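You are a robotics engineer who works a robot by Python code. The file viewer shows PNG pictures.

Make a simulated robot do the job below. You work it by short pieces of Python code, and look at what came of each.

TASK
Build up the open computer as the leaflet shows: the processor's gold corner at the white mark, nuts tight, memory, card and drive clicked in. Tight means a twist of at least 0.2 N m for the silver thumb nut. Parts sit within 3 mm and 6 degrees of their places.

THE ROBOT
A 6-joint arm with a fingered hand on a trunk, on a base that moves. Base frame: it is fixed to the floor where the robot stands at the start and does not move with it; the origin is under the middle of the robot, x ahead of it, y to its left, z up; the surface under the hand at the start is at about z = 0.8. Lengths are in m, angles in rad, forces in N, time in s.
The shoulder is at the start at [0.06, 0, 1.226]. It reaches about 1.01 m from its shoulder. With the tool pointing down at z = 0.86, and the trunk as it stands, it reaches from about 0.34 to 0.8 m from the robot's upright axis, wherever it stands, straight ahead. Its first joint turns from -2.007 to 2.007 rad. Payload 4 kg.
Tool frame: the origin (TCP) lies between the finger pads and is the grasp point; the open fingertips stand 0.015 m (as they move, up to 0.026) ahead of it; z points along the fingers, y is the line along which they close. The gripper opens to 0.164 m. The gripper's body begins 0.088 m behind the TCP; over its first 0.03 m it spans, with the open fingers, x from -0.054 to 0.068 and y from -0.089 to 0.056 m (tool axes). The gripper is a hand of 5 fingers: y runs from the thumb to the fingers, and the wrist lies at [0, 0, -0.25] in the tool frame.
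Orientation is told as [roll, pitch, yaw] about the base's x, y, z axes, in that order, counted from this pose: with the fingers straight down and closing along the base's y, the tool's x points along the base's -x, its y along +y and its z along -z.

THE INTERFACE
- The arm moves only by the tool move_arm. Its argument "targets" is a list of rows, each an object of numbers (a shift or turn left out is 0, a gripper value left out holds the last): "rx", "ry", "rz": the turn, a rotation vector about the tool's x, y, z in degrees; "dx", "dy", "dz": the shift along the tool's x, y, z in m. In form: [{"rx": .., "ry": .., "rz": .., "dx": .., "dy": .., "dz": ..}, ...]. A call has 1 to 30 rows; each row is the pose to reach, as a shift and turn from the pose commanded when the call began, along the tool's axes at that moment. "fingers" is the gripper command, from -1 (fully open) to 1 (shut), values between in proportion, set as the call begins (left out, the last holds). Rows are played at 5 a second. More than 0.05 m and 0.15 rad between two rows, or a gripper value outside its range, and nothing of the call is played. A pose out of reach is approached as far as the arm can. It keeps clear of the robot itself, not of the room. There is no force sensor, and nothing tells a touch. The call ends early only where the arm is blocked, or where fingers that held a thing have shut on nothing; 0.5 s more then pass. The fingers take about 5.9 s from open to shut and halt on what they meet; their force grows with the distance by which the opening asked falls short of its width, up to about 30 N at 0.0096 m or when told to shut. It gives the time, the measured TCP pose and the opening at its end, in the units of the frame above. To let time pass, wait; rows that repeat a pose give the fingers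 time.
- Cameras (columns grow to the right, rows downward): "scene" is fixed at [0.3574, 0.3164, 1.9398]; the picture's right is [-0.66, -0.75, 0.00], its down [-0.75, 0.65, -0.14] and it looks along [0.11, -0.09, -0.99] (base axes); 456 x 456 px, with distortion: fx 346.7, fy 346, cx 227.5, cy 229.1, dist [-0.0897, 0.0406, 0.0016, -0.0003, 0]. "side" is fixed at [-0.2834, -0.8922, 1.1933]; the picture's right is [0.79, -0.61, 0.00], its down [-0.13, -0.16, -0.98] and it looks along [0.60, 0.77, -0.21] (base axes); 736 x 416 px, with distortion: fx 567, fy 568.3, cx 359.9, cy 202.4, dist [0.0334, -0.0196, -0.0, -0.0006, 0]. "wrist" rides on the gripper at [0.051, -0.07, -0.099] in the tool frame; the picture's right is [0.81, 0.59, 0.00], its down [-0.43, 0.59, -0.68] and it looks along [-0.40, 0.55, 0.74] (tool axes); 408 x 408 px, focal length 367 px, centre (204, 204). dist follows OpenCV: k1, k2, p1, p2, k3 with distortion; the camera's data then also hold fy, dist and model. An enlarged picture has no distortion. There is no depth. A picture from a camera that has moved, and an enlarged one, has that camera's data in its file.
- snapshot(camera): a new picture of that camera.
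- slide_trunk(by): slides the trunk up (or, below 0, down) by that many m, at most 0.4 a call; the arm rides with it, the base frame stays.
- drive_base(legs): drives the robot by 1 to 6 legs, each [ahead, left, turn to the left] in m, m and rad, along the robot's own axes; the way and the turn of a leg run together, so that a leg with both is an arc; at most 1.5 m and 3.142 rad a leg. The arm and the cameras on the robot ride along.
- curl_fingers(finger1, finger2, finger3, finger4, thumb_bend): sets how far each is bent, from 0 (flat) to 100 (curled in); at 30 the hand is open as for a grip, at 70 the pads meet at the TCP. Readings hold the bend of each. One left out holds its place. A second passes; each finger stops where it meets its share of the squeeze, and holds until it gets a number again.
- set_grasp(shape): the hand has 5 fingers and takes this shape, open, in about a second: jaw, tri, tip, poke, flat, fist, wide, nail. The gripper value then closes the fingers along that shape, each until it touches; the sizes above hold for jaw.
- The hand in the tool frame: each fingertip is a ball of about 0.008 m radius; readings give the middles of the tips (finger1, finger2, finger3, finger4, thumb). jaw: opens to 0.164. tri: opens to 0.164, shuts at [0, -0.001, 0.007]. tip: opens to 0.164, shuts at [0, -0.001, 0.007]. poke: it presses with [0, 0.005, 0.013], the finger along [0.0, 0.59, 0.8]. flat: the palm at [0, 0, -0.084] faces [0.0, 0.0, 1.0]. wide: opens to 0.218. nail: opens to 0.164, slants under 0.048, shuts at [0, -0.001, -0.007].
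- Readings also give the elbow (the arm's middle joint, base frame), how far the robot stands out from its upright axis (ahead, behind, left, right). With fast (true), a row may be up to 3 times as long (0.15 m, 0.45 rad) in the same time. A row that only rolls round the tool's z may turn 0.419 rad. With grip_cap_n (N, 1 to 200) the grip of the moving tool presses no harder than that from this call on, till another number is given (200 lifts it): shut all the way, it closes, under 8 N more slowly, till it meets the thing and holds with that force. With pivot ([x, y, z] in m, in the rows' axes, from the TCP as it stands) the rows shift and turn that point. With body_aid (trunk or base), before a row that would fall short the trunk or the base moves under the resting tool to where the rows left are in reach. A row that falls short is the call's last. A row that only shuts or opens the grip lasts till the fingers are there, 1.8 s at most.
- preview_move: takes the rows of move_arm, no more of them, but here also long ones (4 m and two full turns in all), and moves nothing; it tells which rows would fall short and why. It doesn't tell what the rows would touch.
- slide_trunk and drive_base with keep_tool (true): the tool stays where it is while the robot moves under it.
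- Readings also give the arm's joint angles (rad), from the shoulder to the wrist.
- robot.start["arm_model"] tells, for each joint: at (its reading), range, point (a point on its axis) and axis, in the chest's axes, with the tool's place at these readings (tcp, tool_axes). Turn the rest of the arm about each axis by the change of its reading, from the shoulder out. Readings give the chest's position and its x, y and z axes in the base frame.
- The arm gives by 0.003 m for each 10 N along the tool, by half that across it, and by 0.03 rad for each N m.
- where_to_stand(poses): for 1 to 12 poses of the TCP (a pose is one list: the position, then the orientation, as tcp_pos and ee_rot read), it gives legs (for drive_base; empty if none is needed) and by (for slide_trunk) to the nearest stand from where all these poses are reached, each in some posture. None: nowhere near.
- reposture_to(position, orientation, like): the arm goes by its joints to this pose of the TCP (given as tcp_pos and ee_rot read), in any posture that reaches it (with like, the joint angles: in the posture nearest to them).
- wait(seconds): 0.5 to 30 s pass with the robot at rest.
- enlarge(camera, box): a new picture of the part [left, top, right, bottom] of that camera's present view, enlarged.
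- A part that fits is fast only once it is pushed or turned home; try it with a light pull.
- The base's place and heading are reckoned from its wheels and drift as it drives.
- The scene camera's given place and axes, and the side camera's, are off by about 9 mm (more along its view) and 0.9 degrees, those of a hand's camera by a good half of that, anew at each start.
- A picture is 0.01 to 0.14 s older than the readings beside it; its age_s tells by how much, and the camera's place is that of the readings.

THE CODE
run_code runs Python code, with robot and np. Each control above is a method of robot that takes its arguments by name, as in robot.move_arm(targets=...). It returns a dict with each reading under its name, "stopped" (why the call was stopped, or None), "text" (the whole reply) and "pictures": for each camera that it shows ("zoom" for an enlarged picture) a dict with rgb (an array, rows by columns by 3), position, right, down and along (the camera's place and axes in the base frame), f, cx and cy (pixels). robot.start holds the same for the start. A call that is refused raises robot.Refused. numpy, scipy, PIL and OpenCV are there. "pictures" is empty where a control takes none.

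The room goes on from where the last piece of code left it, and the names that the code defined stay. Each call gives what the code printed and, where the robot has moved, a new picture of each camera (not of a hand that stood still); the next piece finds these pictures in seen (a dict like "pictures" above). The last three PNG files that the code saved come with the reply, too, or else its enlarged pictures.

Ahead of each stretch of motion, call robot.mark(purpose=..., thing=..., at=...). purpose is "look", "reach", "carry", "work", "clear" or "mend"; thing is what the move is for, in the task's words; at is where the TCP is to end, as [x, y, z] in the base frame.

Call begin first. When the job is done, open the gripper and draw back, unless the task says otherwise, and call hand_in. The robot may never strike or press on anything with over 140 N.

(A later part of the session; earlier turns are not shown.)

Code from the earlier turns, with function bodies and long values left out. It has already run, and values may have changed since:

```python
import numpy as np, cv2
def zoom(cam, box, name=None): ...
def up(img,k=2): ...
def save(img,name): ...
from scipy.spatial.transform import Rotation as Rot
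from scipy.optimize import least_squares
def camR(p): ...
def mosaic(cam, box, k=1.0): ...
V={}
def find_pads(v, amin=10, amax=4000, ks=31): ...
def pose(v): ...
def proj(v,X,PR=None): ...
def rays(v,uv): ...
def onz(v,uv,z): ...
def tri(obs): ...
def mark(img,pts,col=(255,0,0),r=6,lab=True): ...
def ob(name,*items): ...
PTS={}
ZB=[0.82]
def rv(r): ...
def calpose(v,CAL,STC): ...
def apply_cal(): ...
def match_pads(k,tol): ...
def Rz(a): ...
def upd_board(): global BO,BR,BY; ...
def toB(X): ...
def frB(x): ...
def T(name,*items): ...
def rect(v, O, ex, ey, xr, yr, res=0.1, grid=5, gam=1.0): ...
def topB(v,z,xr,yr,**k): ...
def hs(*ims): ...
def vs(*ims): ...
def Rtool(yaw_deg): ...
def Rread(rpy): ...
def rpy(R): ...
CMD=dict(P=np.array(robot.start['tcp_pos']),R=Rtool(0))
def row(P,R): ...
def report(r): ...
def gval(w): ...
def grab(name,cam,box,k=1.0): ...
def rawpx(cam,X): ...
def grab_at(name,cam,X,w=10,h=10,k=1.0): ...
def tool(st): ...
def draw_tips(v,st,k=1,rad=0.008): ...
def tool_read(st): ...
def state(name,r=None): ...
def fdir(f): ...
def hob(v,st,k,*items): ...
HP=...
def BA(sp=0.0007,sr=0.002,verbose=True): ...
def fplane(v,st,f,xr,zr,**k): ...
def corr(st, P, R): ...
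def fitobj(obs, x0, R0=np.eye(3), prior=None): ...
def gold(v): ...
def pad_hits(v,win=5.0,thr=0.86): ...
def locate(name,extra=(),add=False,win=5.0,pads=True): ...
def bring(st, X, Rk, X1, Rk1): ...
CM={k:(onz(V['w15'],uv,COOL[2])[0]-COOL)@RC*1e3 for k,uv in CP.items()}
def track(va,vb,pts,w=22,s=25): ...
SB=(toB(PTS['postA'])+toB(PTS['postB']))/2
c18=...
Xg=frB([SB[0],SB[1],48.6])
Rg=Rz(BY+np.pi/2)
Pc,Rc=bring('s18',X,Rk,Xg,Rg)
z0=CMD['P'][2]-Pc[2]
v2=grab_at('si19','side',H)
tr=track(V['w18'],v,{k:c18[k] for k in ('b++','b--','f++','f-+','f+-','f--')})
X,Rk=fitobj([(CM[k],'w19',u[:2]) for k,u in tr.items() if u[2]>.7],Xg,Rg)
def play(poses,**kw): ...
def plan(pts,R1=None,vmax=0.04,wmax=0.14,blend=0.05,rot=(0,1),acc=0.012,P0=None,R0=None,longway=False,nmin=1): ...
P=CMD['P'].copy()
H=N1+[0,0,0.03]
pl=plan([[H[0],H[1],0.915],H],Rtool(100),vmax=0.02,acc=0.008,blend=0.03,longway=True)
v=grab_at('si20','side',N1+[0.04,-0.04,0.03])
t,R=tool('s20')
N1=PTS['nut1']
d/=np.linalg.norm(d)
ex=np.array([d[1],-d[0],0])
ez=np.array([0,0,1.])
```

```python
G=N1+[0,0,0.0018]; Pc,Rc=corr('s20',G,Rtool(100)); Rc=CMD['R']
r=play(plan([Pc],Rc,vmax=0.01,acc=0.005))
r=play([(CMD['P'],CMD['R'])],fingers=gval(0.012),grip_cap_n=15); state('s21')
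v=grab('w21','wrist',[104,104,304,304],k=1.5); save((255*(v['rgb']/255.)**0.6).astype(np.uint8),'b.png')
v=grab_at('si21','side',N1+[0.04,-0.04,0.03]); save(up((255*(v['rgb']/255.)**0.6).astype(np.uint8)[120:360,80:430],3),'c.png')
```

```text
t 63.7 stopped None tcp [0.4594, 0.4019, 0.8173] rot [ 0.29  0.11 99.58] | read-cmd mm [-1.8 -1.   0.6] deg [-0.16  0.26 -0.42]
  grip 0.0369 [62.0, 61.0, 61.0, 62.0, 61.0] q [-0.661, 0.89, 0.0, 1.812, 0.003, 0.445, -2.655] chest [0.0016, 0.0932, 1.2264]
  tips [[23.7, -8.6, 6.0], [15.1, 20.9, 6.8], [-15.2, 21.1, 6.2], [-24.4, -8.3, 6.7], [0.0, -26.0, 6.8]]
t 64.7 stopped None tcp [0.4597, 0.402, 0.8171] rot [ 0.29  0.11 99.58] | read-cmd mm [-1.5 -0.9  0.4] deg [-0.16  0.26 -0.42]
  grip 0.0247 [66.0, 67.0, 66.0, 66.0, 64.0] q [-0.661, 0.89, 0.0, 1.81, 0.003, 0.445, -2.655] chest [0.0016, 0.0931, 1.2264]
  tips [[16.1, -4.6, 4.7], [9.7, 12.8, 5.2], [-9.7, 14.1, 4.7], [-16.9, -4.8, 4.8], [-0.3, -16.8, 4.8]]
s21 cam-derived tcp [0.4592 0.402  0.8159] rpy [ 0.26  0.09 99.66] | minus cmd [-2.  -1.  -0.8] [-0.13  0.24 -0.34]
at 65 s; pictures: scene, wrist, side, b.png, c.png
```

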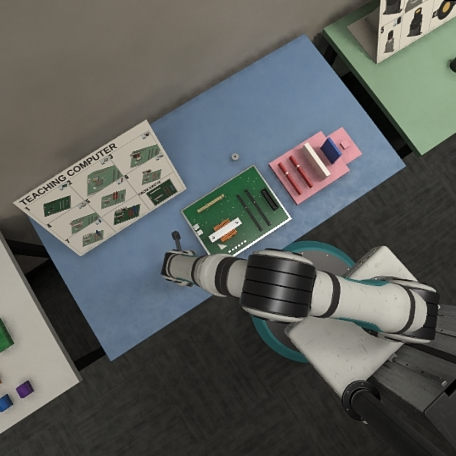

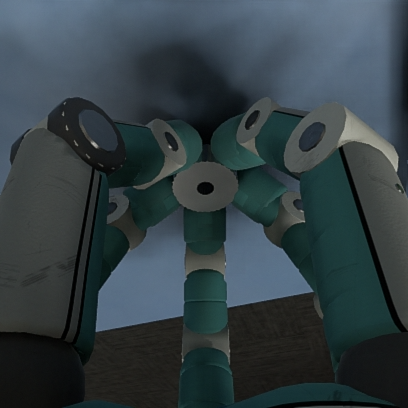

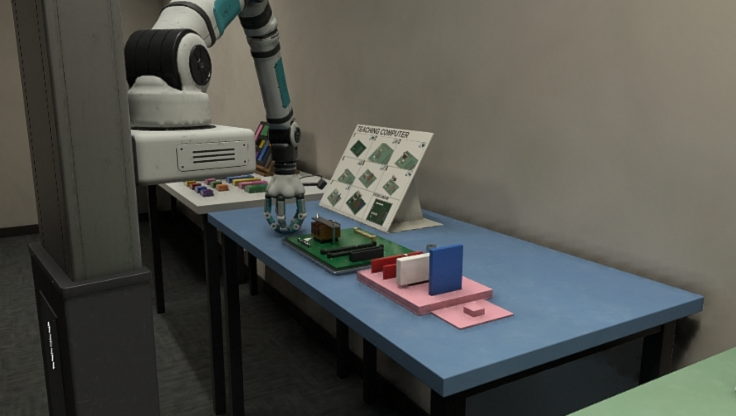

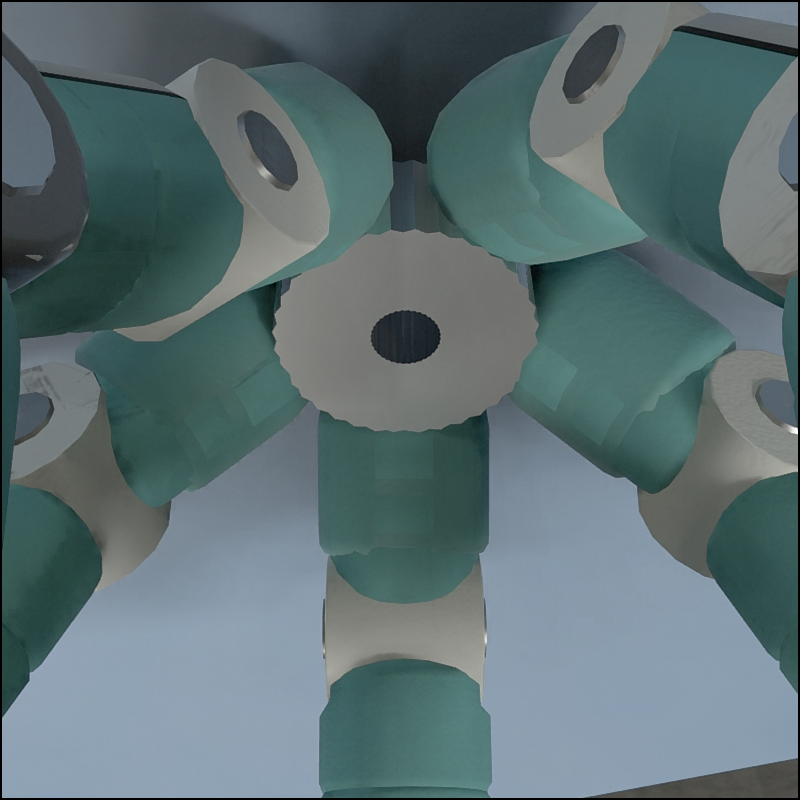

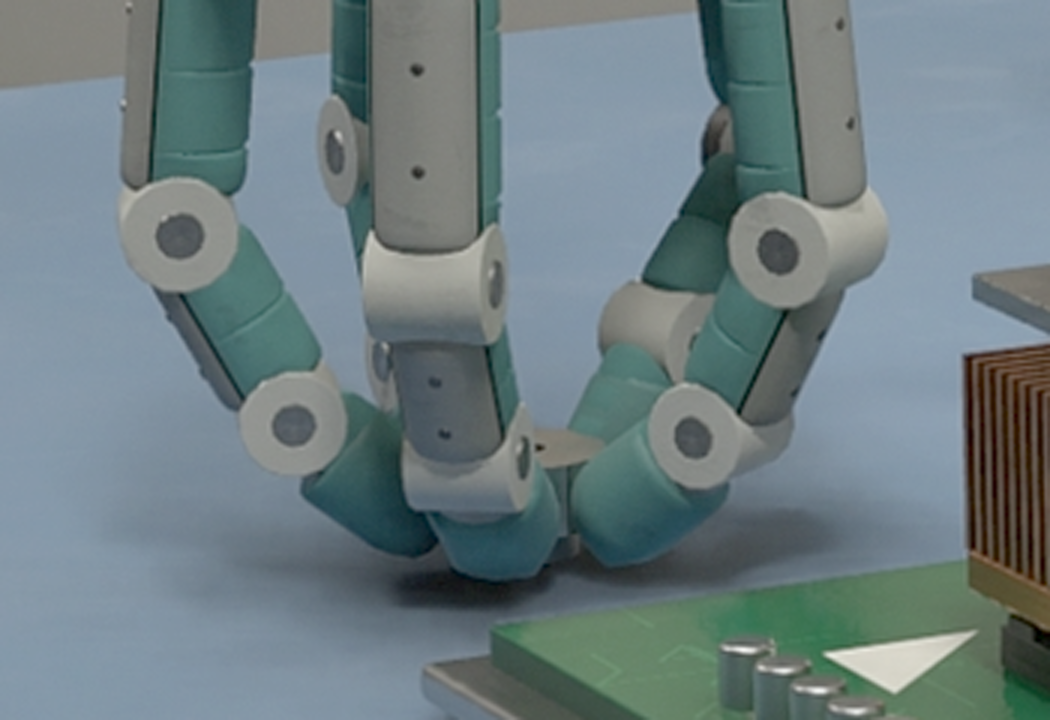

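```python
def nutfit(name,X0,show=None,hole=True,rr=12.25,free_tilt=True):
    v=V[name]; x=np.r_[X0,0,0]; g=cv2.GaussianBlur(np.sqrt(v['rgb'].astype(np.float32)),(0,0),0.8)
    def circ(x,r,th):
        R=rv([x[3],x[4],0]); return x[:3]+1e-3*(np.outer(r*np.cos(th),R[:,0])+np.outer(r*np.sin(th),R[:,1]))
    def rad(x,uv):
        P,d=rays(v,uv); n=rv([x[3],x[4],0])[:,2]; Q=P+d*(((x[:3]-P)@n)/(d@n))[:,None]; return np.linalg.norm(Q-x[:3],axis=1)*1e3
    th=np.linspace(0,2*np.pi,360,endpoint=False)
    for w in (3.0,1.5,0.8,0.6):
        pts=[];rs=[]
        for r0 in ([rr,3.3] if hole else [rr]):
            s=np.arange(-min(w,2.5) if r0<5 else -w,w+1e-9,0.04)
            uv=np.stack([proj(v,circ(x,r0+a,th)) for a in s],1).astype(np.float32)
            pr=cv2.remap(g,uv[...,0]-.5,uv[...,1]-.5,cv2.INTER_LINEAR)
            gr=np.linalg.norm(pr[:,4:]-pr[:,:-4],axis=2); j=gr.argmax(1)+2
            pts.append(uv[np.arange(len(th)),j]); rs.append(np.full(len(th),r0))
        pts=np.vstack(pts); rs=np.concatenate(rs)
        s=least_squares(lambda x:np.r_[(rad(x,pts)-rs)/0.15,x[3:]/(0.02 if free_tilt else 1e-5)],x,x_scale=1e-3,loss='cauchy',f_scale=1.5); x=s.x
    t,R=tool(v['st']); n=rv([x[3],x[4],0])[:,2]; e=np.abs(rad(x,pts)-rs)
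    print(name,'nut top B',np.round(toB(x[:3]),2),'tilt deg',np.round(np.degrees(x[3:]),2),'| in tool',np.round((x[:3]-t)@R*1e3,2),'axis',np.round(np.degrees((n@R)[:2]),2),'inl',np.mean(e<0.3).round(2))
    if show:
        im=(255*(v['rgb']/255.)**0.6).astype(np.uint8).copy()
        for r0 in (rr,3.3): cv2.polylines(im,[np.round((proj(v,circ(x,r0,th))-.5)*8).astype(np.int32)],True,(255,255,0),1,cv2.LINE_AA,3)
        save(im,show)
    return x[:3],rv([x[3],x[4],0])
t,R=tool('s21'); Xn,Rn=nutfit('w21',t+R@np.array([0,0,0.001]))
PA,PB=PTS['postA'],PTS['postB']
H=PA+[0,0,0.0162+0.0018+0.007]
robot.mark(purpose='carry',thing='silver thumb nut',at=[float(a) for a in PA+[0,0,0.016]])
P=CMD['P']; pl=plan([[P[0],P[1],0.922],[H[0],H[1],0.922],H],Rtool(100),vmax=0.025,blend=0.04,acc=0.007); print(len(pl))
r=play(pl); state('s22')
v=grab('w22','wrist',[0,0,408,408],k=1.5); locate('w22')
t,R=tool('s22'); Xn,Rn=nutfit('w22',t+R@np.array([0,0,0.001]),'a.png')
v=grab_at('si22','side',PA); save(up((255*(v['rgb']/255.)**0.6).astype(np.uint8)[80:320,190:540],3),'c.png')
```

```text
w21 nut top B [-67.5  226.86   1.63] tilt deg [ 1.05 -0.01] | in tool [-0.27 -0.04  0.27] axis [1.12 0.44] inl 0.94
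13
t 67.6 stopped None tcp [0.4804, 0.2782, 0.8995] rot [ 0.4   0.06 99.69] | read-cmd mm [ 0.1  0.9 -0.6] deg [-0.13  0.39 -0.31]
  grip 0.0232 [66.0, 67.0, 66.0, 66.0, 64.0] q [-0.419, 0.618, 0.0, 2.037, 0.002, 0.49, -2.896] chest [0.0023, 0.0913, 1.2252]
  tips [[16.4, -6.4, 4.4], [9.7, 12.8, 5.2], [-9.7, 14.1, 4.7], [-16.9, -4.8, 4.8], [-0.3, -16.8, 4.8]]
s22 cam-derived tcp [0.4793 0.2779 0.9003] rpy [ 0.36  0.   99.72] | minus cmd [-1.   0.6  0.3] [-0.06  0.35 -0.28]
w22 1 pads, res px [0.]
  tool [0.481  0.2766 0.8993] B [-29.   105.33  85.27] rpy [ 0.35  0.   99.72] true-cmd [ 0.65 -0.67 -0.77] sd [1.23 0.81 2.83 2.   2.   2.  ]
w22 nut top B [-28.39 105.68  85.07] tilt deg [-0.65  1.33] | in tool [-0.15 -0.69  0.19] axis [-0.41 -1.07] inl 0.89
at 68 s; pictures: scene, wrist, side, a.png, c.png
```

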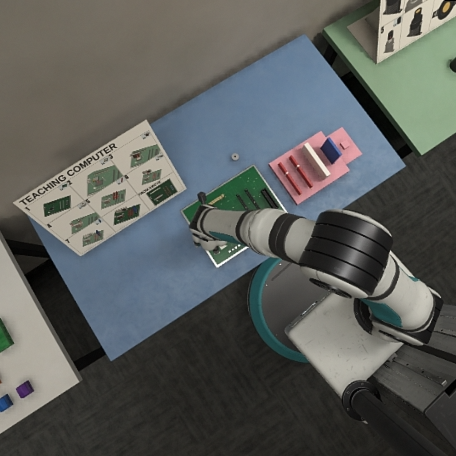

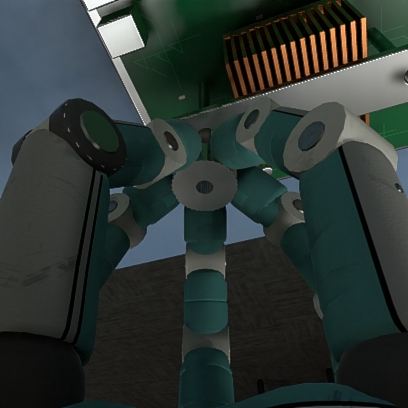

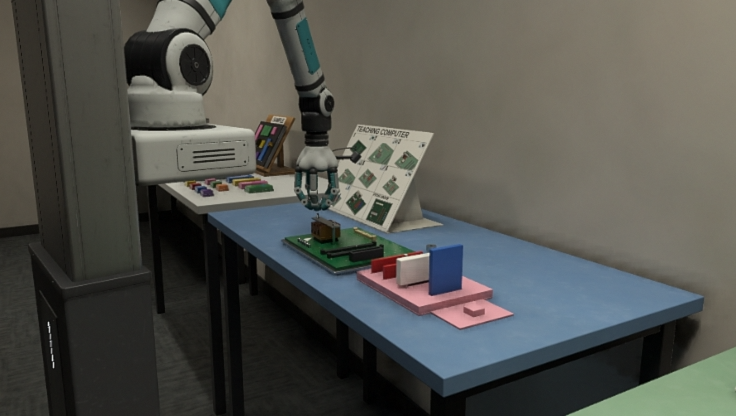

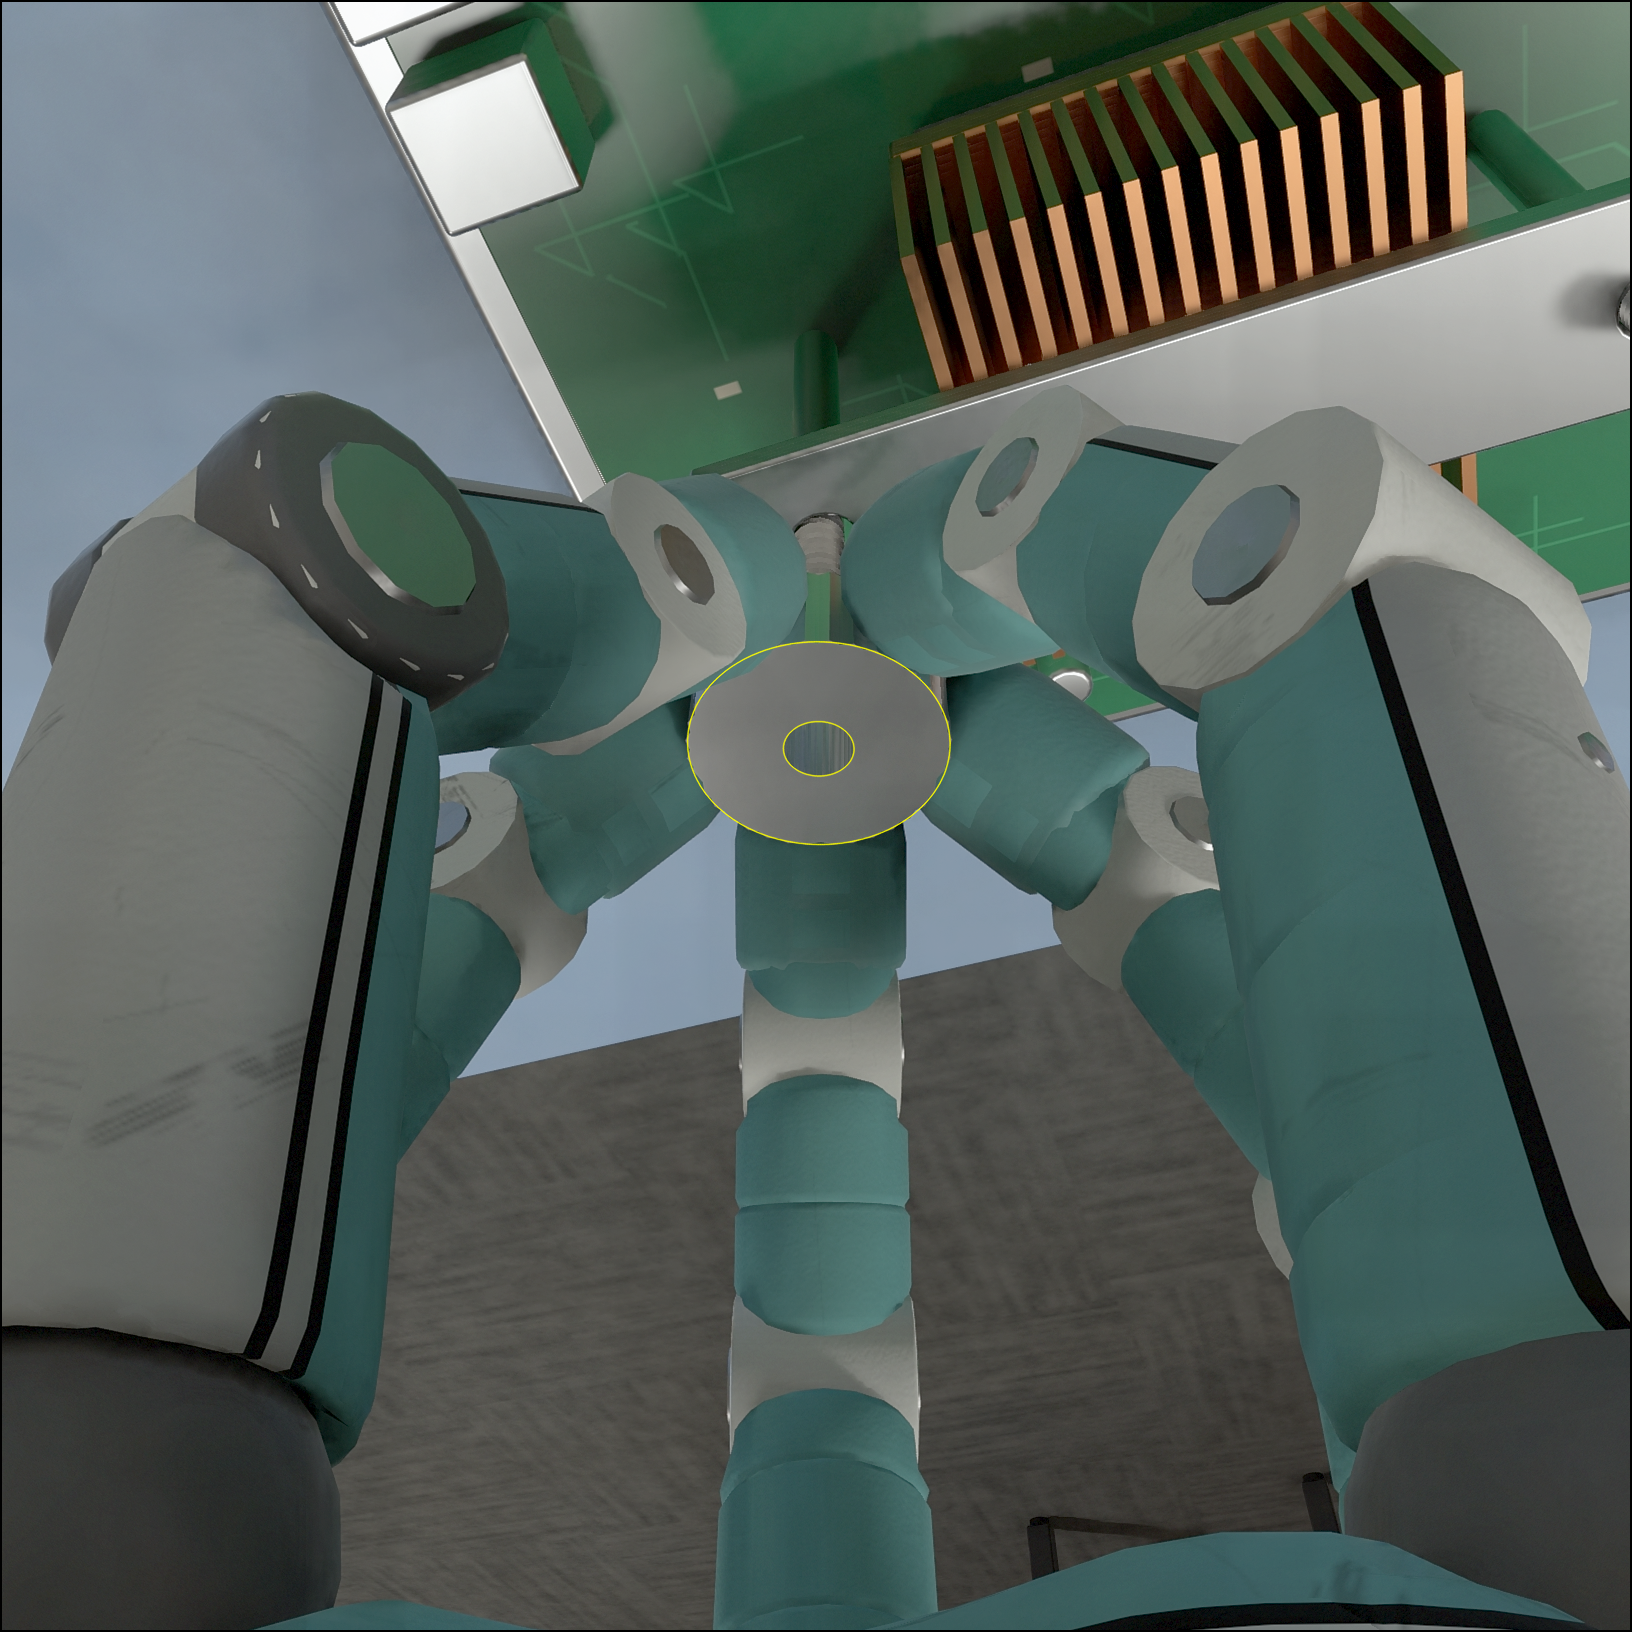

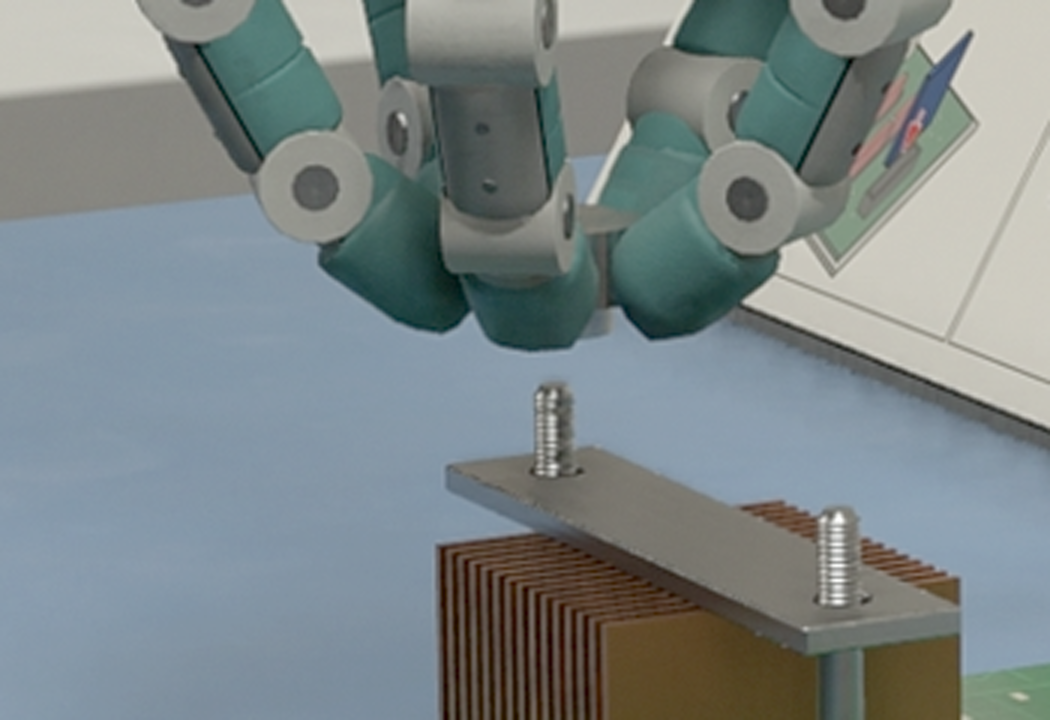

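```python
def ridge(im):
    g=np.log(im.astype(np.float32)[...,:2].mean(2)+8); return np.clip(cv2.GaussianBlur(g,(0,0),1.2)-cv2.GaussianBlur(g,(0,0),4),-.05,.12)
REFV=['w0b','w0','w11','w14','w19']
def tex_hits(v,win=3.0,step=9,thr=0.75):
    res=0.12; out=[]; H,W=v['rgb'].shape[:2]; P,R=pose(v); h=6.0
    for x in np.arange(-96,97,step):
      for y in np.arange(-132,133,step):
        X=frB([x,y,0])
        if (X-P)@R[:,2]<0.03: continue
        q=proj(v,X)[0]
        if not(30<q[0]<W-30 and 30<q[1]<H-30): continue
        c0=v['rgb'][int(q[1])-3:int(q[1])+4,int(q[0])-3:int(q[0])+4].mean((0,1))
        if not(c0[1]>1.15*c0[0] and c0[1]>1.2*c0[2]): continue
        A=ridge(rect(v,X,BR[:,0],BR[:,1],(-h-win,h+win-1e-6),(-h-win+1e-6,h+win),res=res,grid=0)); best=None
        for k in REFV:
            u=V[k]; qq=proj(u,X)[0]
            if (X-u['P'])@u['R'][:,2]<0.03 or not(40<qq[0]<u['rgb'].shape[1]-40 and 40<qq[1]<u['rgb'].shape[0]-40): continue
            T=rect(u,X,BR[:,0],BR[:,1],(-h,h-1e-6),(-h+1e-6,h),res=res,grid=0).astype(np.float32)
            if np.mean((T[...,1]>1.1*T[...,2])&(T[...,1]>0.95*T[...,0])&(T[...,1]>25))<0.995: continue
            T=ridge(T); gx,gy=cv2.Sobel(T,-1,1,0),cv2.Sobel(T,-1,0,1); ev=np.linalg.eigvalsh([[(gx*gx).mean(),(gx*gy).mean()],[(gx*gy).mean(),(gy*gy).mean()]])
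            if ev[0]<0.3*ev[1] or T.std()<0.012: continue
            c=cv2.matchTemplate(A,T,cv2.TM_CCOEFF_NORMED); j,i=np.unravel_index(c.argmax(),c.shape)
            if c[j,i]<thr or i in (0,c.shape[1]-1) or j in (0,c.shape[0]-1) or (best and best[0]>c[j,i]): continue
            di=0.5*(c[j,i-1]-c[j,i+1])/(c[j,i-1]-2*c[j,i]+c[j,i+1]); dj=0.5*(c[j-1,i]-c[j+1,i])/(c[j-1,i]-2*c[j,i]+c[j+1,i])
            best=(c[j,i],np.array([-win+(i+di)*res,win-(j+dj)*res,0])*1e-3)
        if best: out.append((X,proj(v,X+BR@best[1])[0]))
    return out
tr=track(V['w18'],V['w19'],{k:c18[k] for k in ('b++','f++','f-+','f+-','f--')})
XC,RCo=fitobj([(CM[k],'w19',u[:2]) for k,u in tr.items()],frB([SB[0],SB[1],48.6]),Rz(BY+np.pi/2))
hits=tex_hits(V['w22']); print(len(hits))
Xp=onz(V['w14'],proj(V['w14'],onz(V['w22'],(1038,70),ZB[0])),ZB[0])[0]; print(toB(Xp))
locate('w22',hits)
for k,uv in (('f+-',(901,258)),('f--',(1463,71))): print(toB(XC+RCo@CM[k]*1e-3),toB(onz(V['w22'],uv,ZB[0]+0.0443)[0]))
def cap_tool(name,f,uv,w):
    v=V[name]; t,R=tool(v['st']); P,d=rays(v,uv); P=(P-t)@R; d=d[0]@R; et=fdir(f)[1]; sg=np.sign(P@et); return P+d*((sg*w-P@et)/(d@et))
p=cap_tool('w22',1,(1006,476),HP['w3']); t,R=tool('s22'); print(p*1e3,proj(V['si22'],t+R@p),(190+746/3,80+199/3))
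Xn,Rn=nutfit('w22',t+R@np.array([0,0,0.001])); print(toB(PTS['postA']),'nut bottom',toB(Xn-Rn[:,2]*0.0162))
```

```text
fit [0.4742 0.2331 0.8629] B [-29.83  61.27  48.88] rpy [ 0.31  0.07 82.54] res [0.5 0.5 0.1 0.3 0.3]
5
[-4.6021 69.2512 -0.    ]
w22 1 pads, res px [0.2 0.1 0.1 0.1 0.6 0.4]
  tool [0.4811 0.2766 0.8997] B [-28.83 105.29  85.65] rpy [ 0.35  0.01 99.72] true-cmd [ 0.81 -0.74 -0.39] sd [0.21 0.21 0.52 1.99 1.98 1.58]
[-2.6419 88.0819 44.6999] [-2.992  88.1344 44.3   ]
[-2.4994 34.2092 44.7709] [-2.9277 34.0486 44.3   ]
[ 30.1513 -18.3098  -5.7602] [[456.9782 141.7329]] (438.66666666666663, 146.33333333333331)
w22 nut top B [-28.22 105.64  85.44] tilt deg [-0.61  1.32] | in tool [-0.15 -0.68  0.2 ] axis [-0.37 -1.06] inl 0.89
[-29.7319 105.912   61.0358] nut bottom [-28.5693 105.4159  69.2493]
at 68 s; pictures: none, as the robot has not moved
```

```python
p2=p-2*(p@fdir(1)[1])*fdir(1)[1]; print(proj(V['si22'],t+R@p2),(190+746/3,80+199/3))
PA=PTS['postA']; nb=Xn-Rn[:,2]*0.0162; nb[:2]=(nb[:2]*2+t[:2])/3
Pc=CMD['P']+(PA+[0,0,-0.004]-nb); dz=CMD['P'][2]-Pc[2]; print(Pc,dz)
pl=[(Pc+[0,0,dz*a],CMD['R']) for a in (.85,.6,.4,.25,.1,0)]
r=play(pl); state('s23')
def nutlook(n,post,show=True):
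    v=grab('w'+n,'wrist',[0,0,408,300],k=1.5); locate('w'+n); hits=tex_hits(v); locate('w'+n,hits,win=2)
    t,R=tool(v['st']); Xn,Rn=nutfit('w'+n,t+R@np.array([0,0,0.0005]),'a.png' if show else None)
    v=grab_at('si'+n,'side',post); save(up((255*(v['rgb']/255.)**0.6).astype(np.uint8)[80:320,190:540],3),'c.png')
    return Xn,Rn
Xn,Rn=nutlook('23',PA,False)
```

```text
[[439.0273 148.6319]] (438.66666666666663, 146.33333333333331)
[0.4793 0.278  0.8879] 0.012213462105363782
t 69.0 stopped None tcp [0.4786, 0.2775, 0.8896] rot [ 0.29  0.06 99.69] | read-cmd mm [-0.7 -0.5  1.7] deg [-0.11  0.27 -0.31]
  grip 0.0232 [66.0, 67.0, 66.0, 66.0, 64.0] q [-0.421, 0.644, 0.0, 2.035, 0.0, 0.466, -2.894] chest [0.0023, 0.0912, 1.2252]
  tips [[17.1, -6.0, 5.1], [9.7, 12.8, 5.2], [-10.2, 12.7, 4.9], [-16.1, -6.4, 4.4], [-0.3, -16.8, 4.8]]
s23 cam-derived tcp [0.4779 0.2769 0.8877] rpy [ 0.26  0.1  99.72] | minus cmd [-1.4 -1.1 -0.1] [-0.15  0.23 -0.28]
w23 1 pads, res px [0.]
  tool [0.4792 0.2772 0.8873] B [-30.86 105.64  73.24] rpy [ 0.25  0.1  99.72] true-cmd [-0.16 -0.79 -0.59] sd [1.21 0.81 2.69 2.   2.   2.  ]
w23 1 pads, res px [0.1 0.1 0.4 0.1 0.3]
  tool [0.4796 0.2769 0.8883] B [-30.36 105.42  74.23] rpy [ 0.26  0.1  99.72] true-cmd [ 0.31 -1.08  0.41] sd [0.2  0.19 0.5  1.99 1.99 1.59]
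w23 nut top B [-29.71 105.68  73.96] tilt deg [-0.26  1.23] | in tool [-0.05 -0.69  0.27] axis [ 0.06 -1.  ] inl 0.91
at 69 s; pictures: scene, wrist, side, c.png
```

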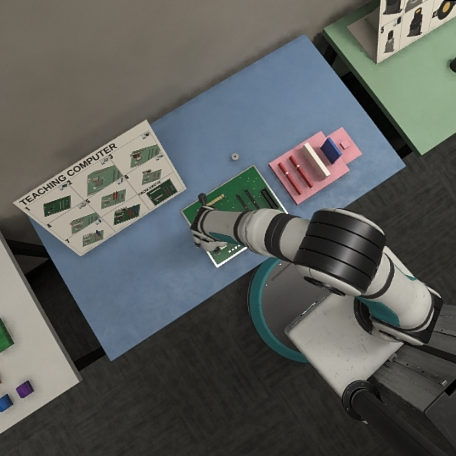

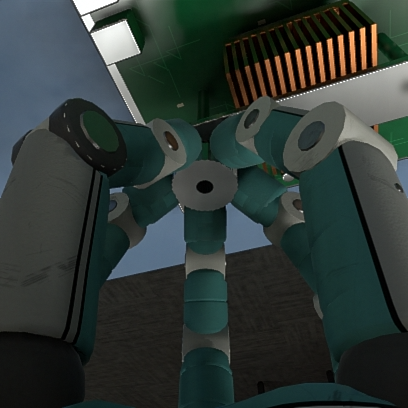

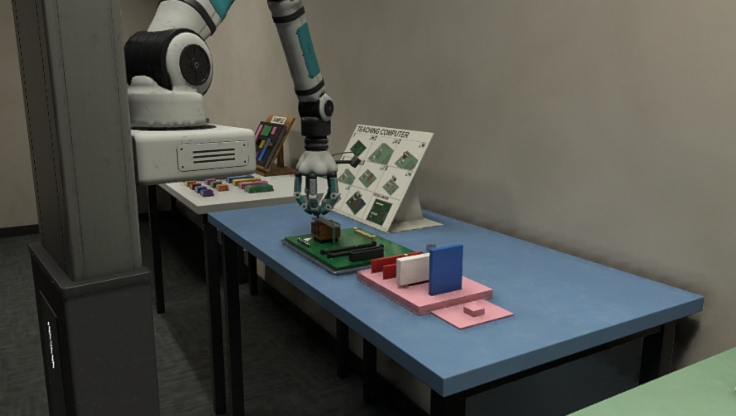

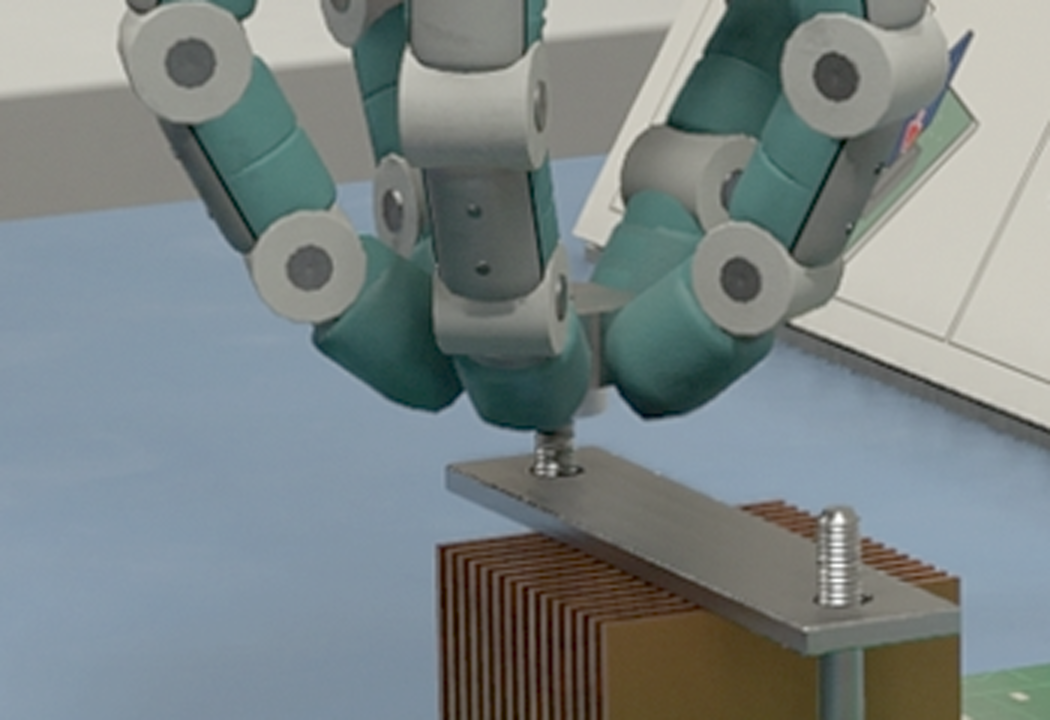

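```python
def ring(name,post): return grab_at(name,'side',post+[0,0,0.145])
ring('ri23',PA)
P=CMD['P'].copy()
r=play([(P+[0,0,-0.001*i],CMD['R']) for i in (1,2,3)]); state('s24')
Xn,Rn=nutlook('24',PA,False)
ring('ri24',PA); save(hs(V['ri23']['rgb'][:,200:540],V['ri24']['rgb'][:,200:540]),'b.png')
def shift(a,b,box,s=25):
    A=V[a]['rgb'].astype(np.float32).mean(2); B=V[b]['rgb'].astype(np.float32).mean(2); x0,y0,x1,y1=box
    c=cv2.matchTemplate(B[y0-s:y1+s,x0-s:x1+s],A[y0:y1,x0:x1],cv2.TM_CCOEFF_NORMED); j,i=np.unravel_index(c.argmax(),c.shape)
    di=0.5*(c[j,i-1]-c[j,i+1])/(c[j,i-1]-2*c[j,i]+c[j,i+1]); dj=0.5*(c[j-1,i]-c[j+1,i])/(c[j-1,i]-2*c[j,i]+c[j+1,i])
    return np.round([(i+di-s)/2.4,-(j+dj-s)/2.4,c.max()],2)
print(shift('ri23','ri24',(290,100,450,220)))
```

```text
t 69.8 stopped None tcp [0.4787, 0.2768, 0.8857] rot [ 0.29  0.06 99.69] | read-cmd mm [-0.6 -1.2  0.8] deg [-0.11  0.27 -0.31]
  grip 0.0232 [66.0, 67.0, 67.0, 66.0, 64.0] q [-0.421, 0.651, 0.0, 2.035, 0.0, 0.457, -2.894] chest [0.0026, 0.0913, 1.2252]
  tips [[17.1, -6.0, 5.1], [9.7, 12.8, 5.2], [-10.2, 12.7, 4.9], [-16.1, -6.4, 4.4], [-0.3, -16.8, 4.8]]
s24 cam-derived tcp [0.4787 0.2768 0.8842] rpy [ 0.31  0.16 99.67] | minus cmd [-0.6 -1.2 -0.6] [-0.21  0.28 -0.33]
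w24 1 pads, res px [0.]
  tool [0.4794 0.2771 0.884 ] B [-30.59 105.62  69.99] rpy [ 0.31  0.16 99.67] true-cmd [ 0.1  -0.85 -0.83] sd [1.22 0.81 2.65 2.   2.   2.  ]
w24 1 pads, res px [0.2 0.1 0.3 0.1 0.3 0.3]
  tool [0.4798 0.2769 0.8849] B [-30.16 105.45  70.87] rpy [ 0.3   0.16 99.69] true-cmd [ 0.51 -1.08  0.05] sd [0.19 0.18 0.45 1.98 1.97 1.56]
w24 nut top B [-29.34 105.69  70.67] tilt deg [0.04 0.79] | in tool [ 0.01 -0.86  0.19] axis [ 0.33 -0.47] inl 0.92
[ 0.04 -3.55  0.99]
at 70 s; pictures: scene, wrist, side, c.png, b.png
```

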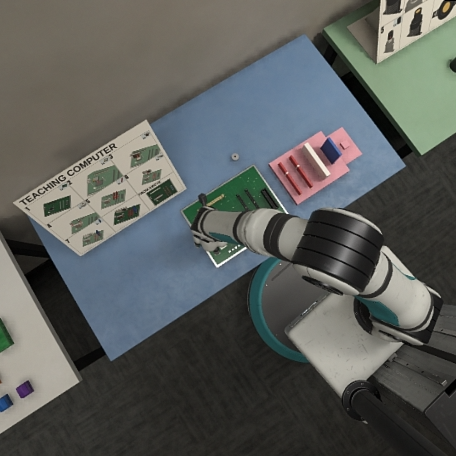

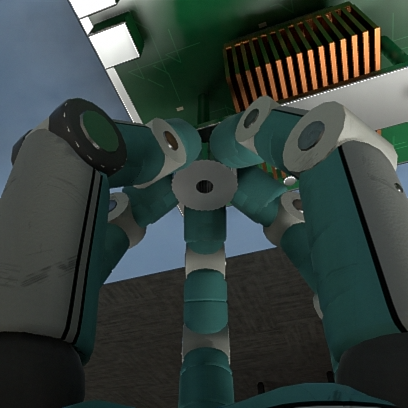

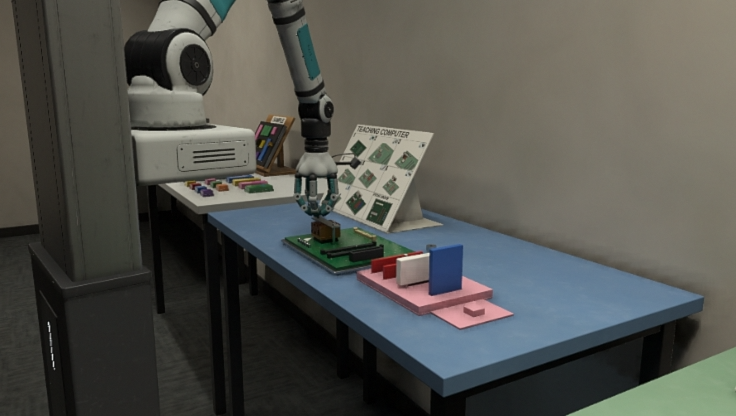

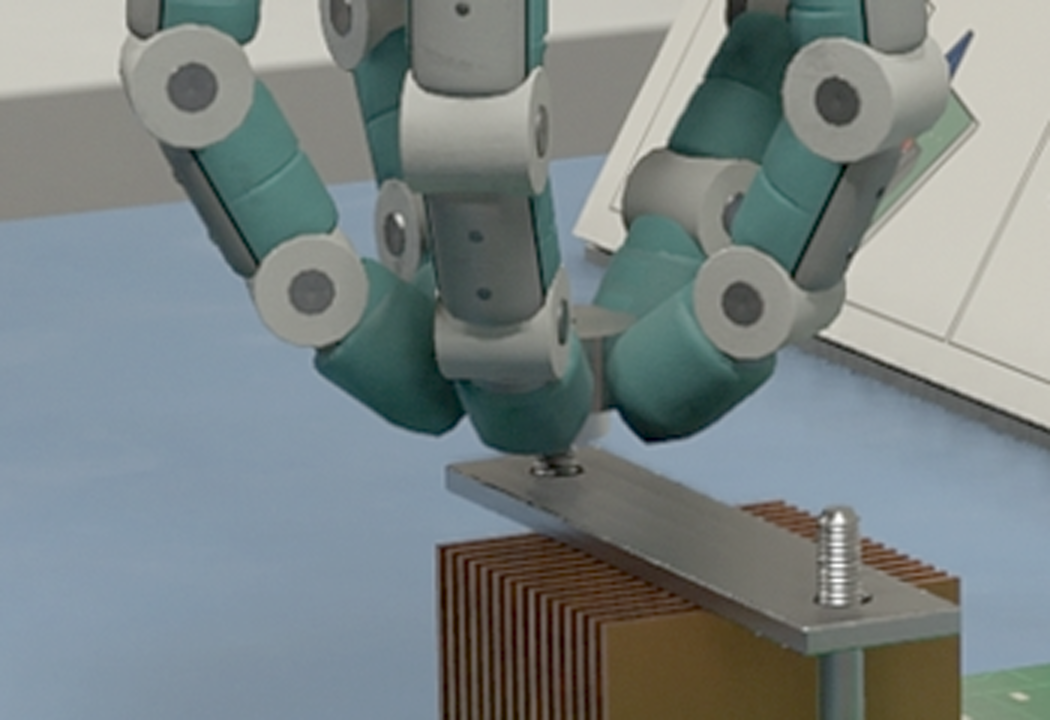

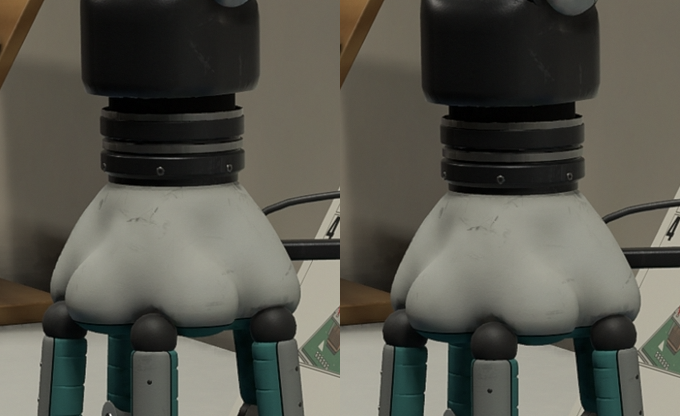

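```python
P=CMD['P'].copy()
r=play([(P+[0,0,-0.001*i],CMD['R']) for i in (1,2,3)]); state('s25')
Xn,Rn=nutlook('25',PA,False)
ring('ri25',PA); print(shift('ri24','ri25',(290,100,450,220)))
```

```text
t 70.5 stopped None tcp [0.4795, 0.2773, 0.8843] rot [ 0.17  0.06 99.69] | read-cmd mm [ 0.2 -0.7  2.4] deg [-0.09  0.16 -0.31]
  grip 0.0233 [66.0, 67.0, 66.0, 66.0, 64.0] q [-0.421, 0.656, 0.0, 2.033, 0.0, 0.454, -2.892] chest [0.0024, 0.0912, 1.2253]
  tips [[17.1, -6.0, 5.1], [9.7, 12.8, 5.2], [-10.2, 12.7, 4.9], [-16.1, -6.4, 4.4], [-0.3, -16.8, 4.8]]
s25 cam-derived tcp [0.4793 0.2768 0.8831] rpy [ 0.2   0.15 99.7 ] | minus cmd [-0.  -1.2  1.3] [-0.18  0.17 -0.3 ]
w25 1 pads, res px [0.]
  tool [0.4798 0.2772 0.883 ] B [-30.22 105.72  68.96] rpy [ 0.19  0.15 99.7 ] true-cmd [ 0.49 -0.8   1.13] sd [1.22 0.81 2.64 2.   2.   2.  ]
w25 1 pads, res px [0.2 0.1 0.2 0.1 0.5 0.4]
  tool [0.4801 0.2771 0.8836] B [-29.94 105.62  69.55] rpy [ 0.19  0.15 99.7 ] true-cmd [ 0.75 -0.94  1.73] sd [0.19 0.18 0.45 1.98 1.97 1.55]
w25 nut top B [-29.29 105.83  69.3 ] tilt deg [ 0.17 -0.23] | in tool [-0.01 -0.69  0.24] axis [0.28 0.44] inl 0.91
[ 0.11 -1.59  1.  ]
at 71 s; pictures: scene, wrist, side, c.png
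```

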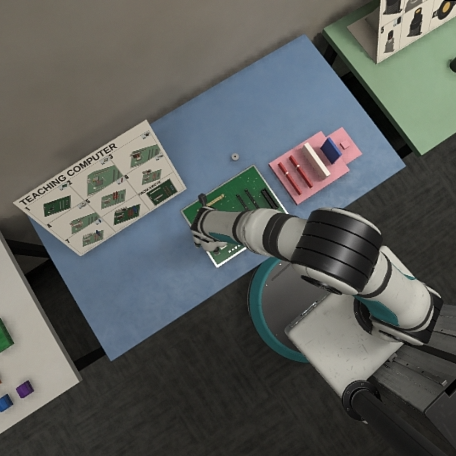

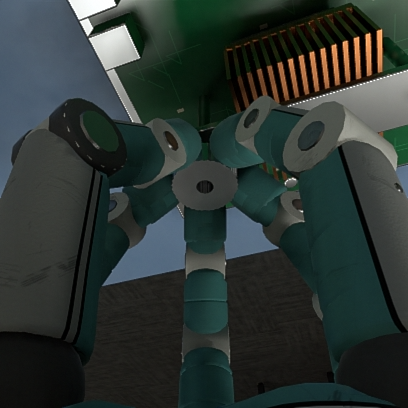

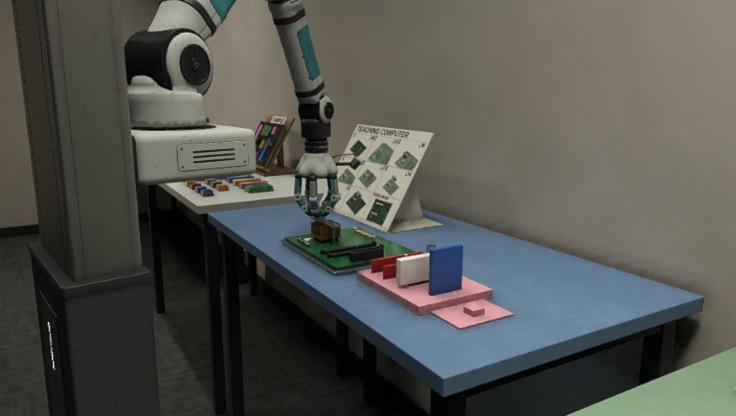

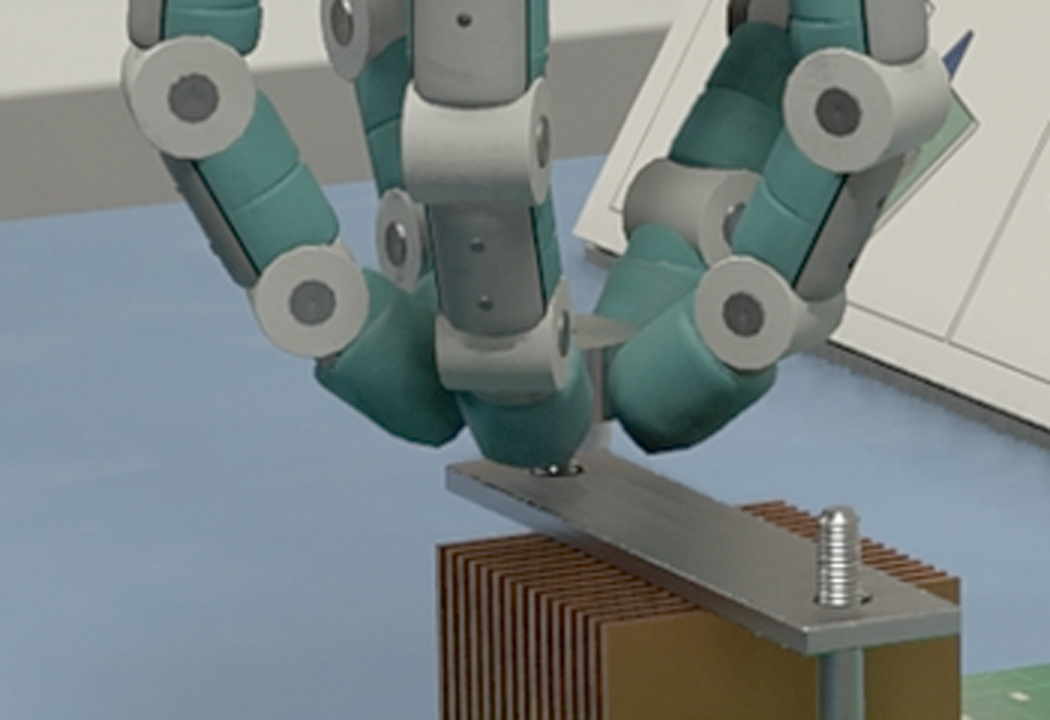

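```python
def roll(deg,step=23.5,pre=0):
    s=np.sign(deg); a=abs(deg)
    for n in range(1,60):
        m=np.arange(n)+.5; v=np.minimum(1,np.minimum(m,n-m)/1.2); u=np.cumsum(v)/v.sum()
        if np.diff(np.r_[0,u]).max()*a<=step: break
    return [(CMD['P'],CMD['R'])]*pre+[(CMD['P'],CMD['R']@Rz(np.radians(deg*x))) for x in u]
robot.mark(purpose='work',thing='silver thumb nut',at=[float(a) for a in PA+[0,0,0.004]])
r=play(roll(330)); state('s26')
Xn,Rn=nutlook('26',PA,True)
ring('ri26',PA); print(shift('ri25','ri26',(290,60,450,150)))
```

```text
t 74.3 stopped None tcp [0.48, 0.2762, 0.8828] rot [  0.11   0.06 129.83] | read-cmd mm [ 0.7 -1.8  0.9] deg [-0.12  0.05 -0.17]
  grip 0.0232 [66.0, 66.0, 66.0, 66.0, 64.0] q [-0.421, 0.658, 0.0, 2.033, 0.0, 0.45, 2.866] chest [0.0025, 0.0911, 1.2252]
  tips [[17.1, -6.0, 5.1], [10.2, 13.2, 5.7], [-10.1, 14.2, 5.1], [-16.1, -5.4, 5.5], [-0.3, -16.8, 4.8]]
s26 cam-derived tcp [0.4774 0.2776 0.882 ] rpy [  0.02   0.03 129.78] | minus cmd [-1.9 -0.4  0.1] [-0.03 -0.01 -0.22]
w26 1 pads, res px [0.]
  tool [0.4794 0.2772 0.881 ] B [-30.64 105.68  67.02] rpy [  0.02   0.03 129.78] true-cmd [ 0.06 -0.79 -0.81] sd [1.46 0.19 2.83 2.   2.   2.  ]
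w26 1 pads, res px [0.4 0.2 0.3 0.1 0.6 0.6]
  tool [0.4802 0.2772 0.8826] B [-29.85 105.78  68.52] rpy [  0.02   0.04 129.81] true-cmd [ 0.86 -0.8   0.7 ] sd [0.2  0.14 0.44 1.99 1.98 1.57]
w26 nut top B [-29.19 106.07  68.53] tilt deg [ 0.18 -0.31] | in tool [ 0.3  -0.66 -0.01] axis [-0.03  0.37] inl 0.9
[-0.11 -1.04  0.98]
at 74 s; pictures: scene, wrist, side, a.png, c.png
```

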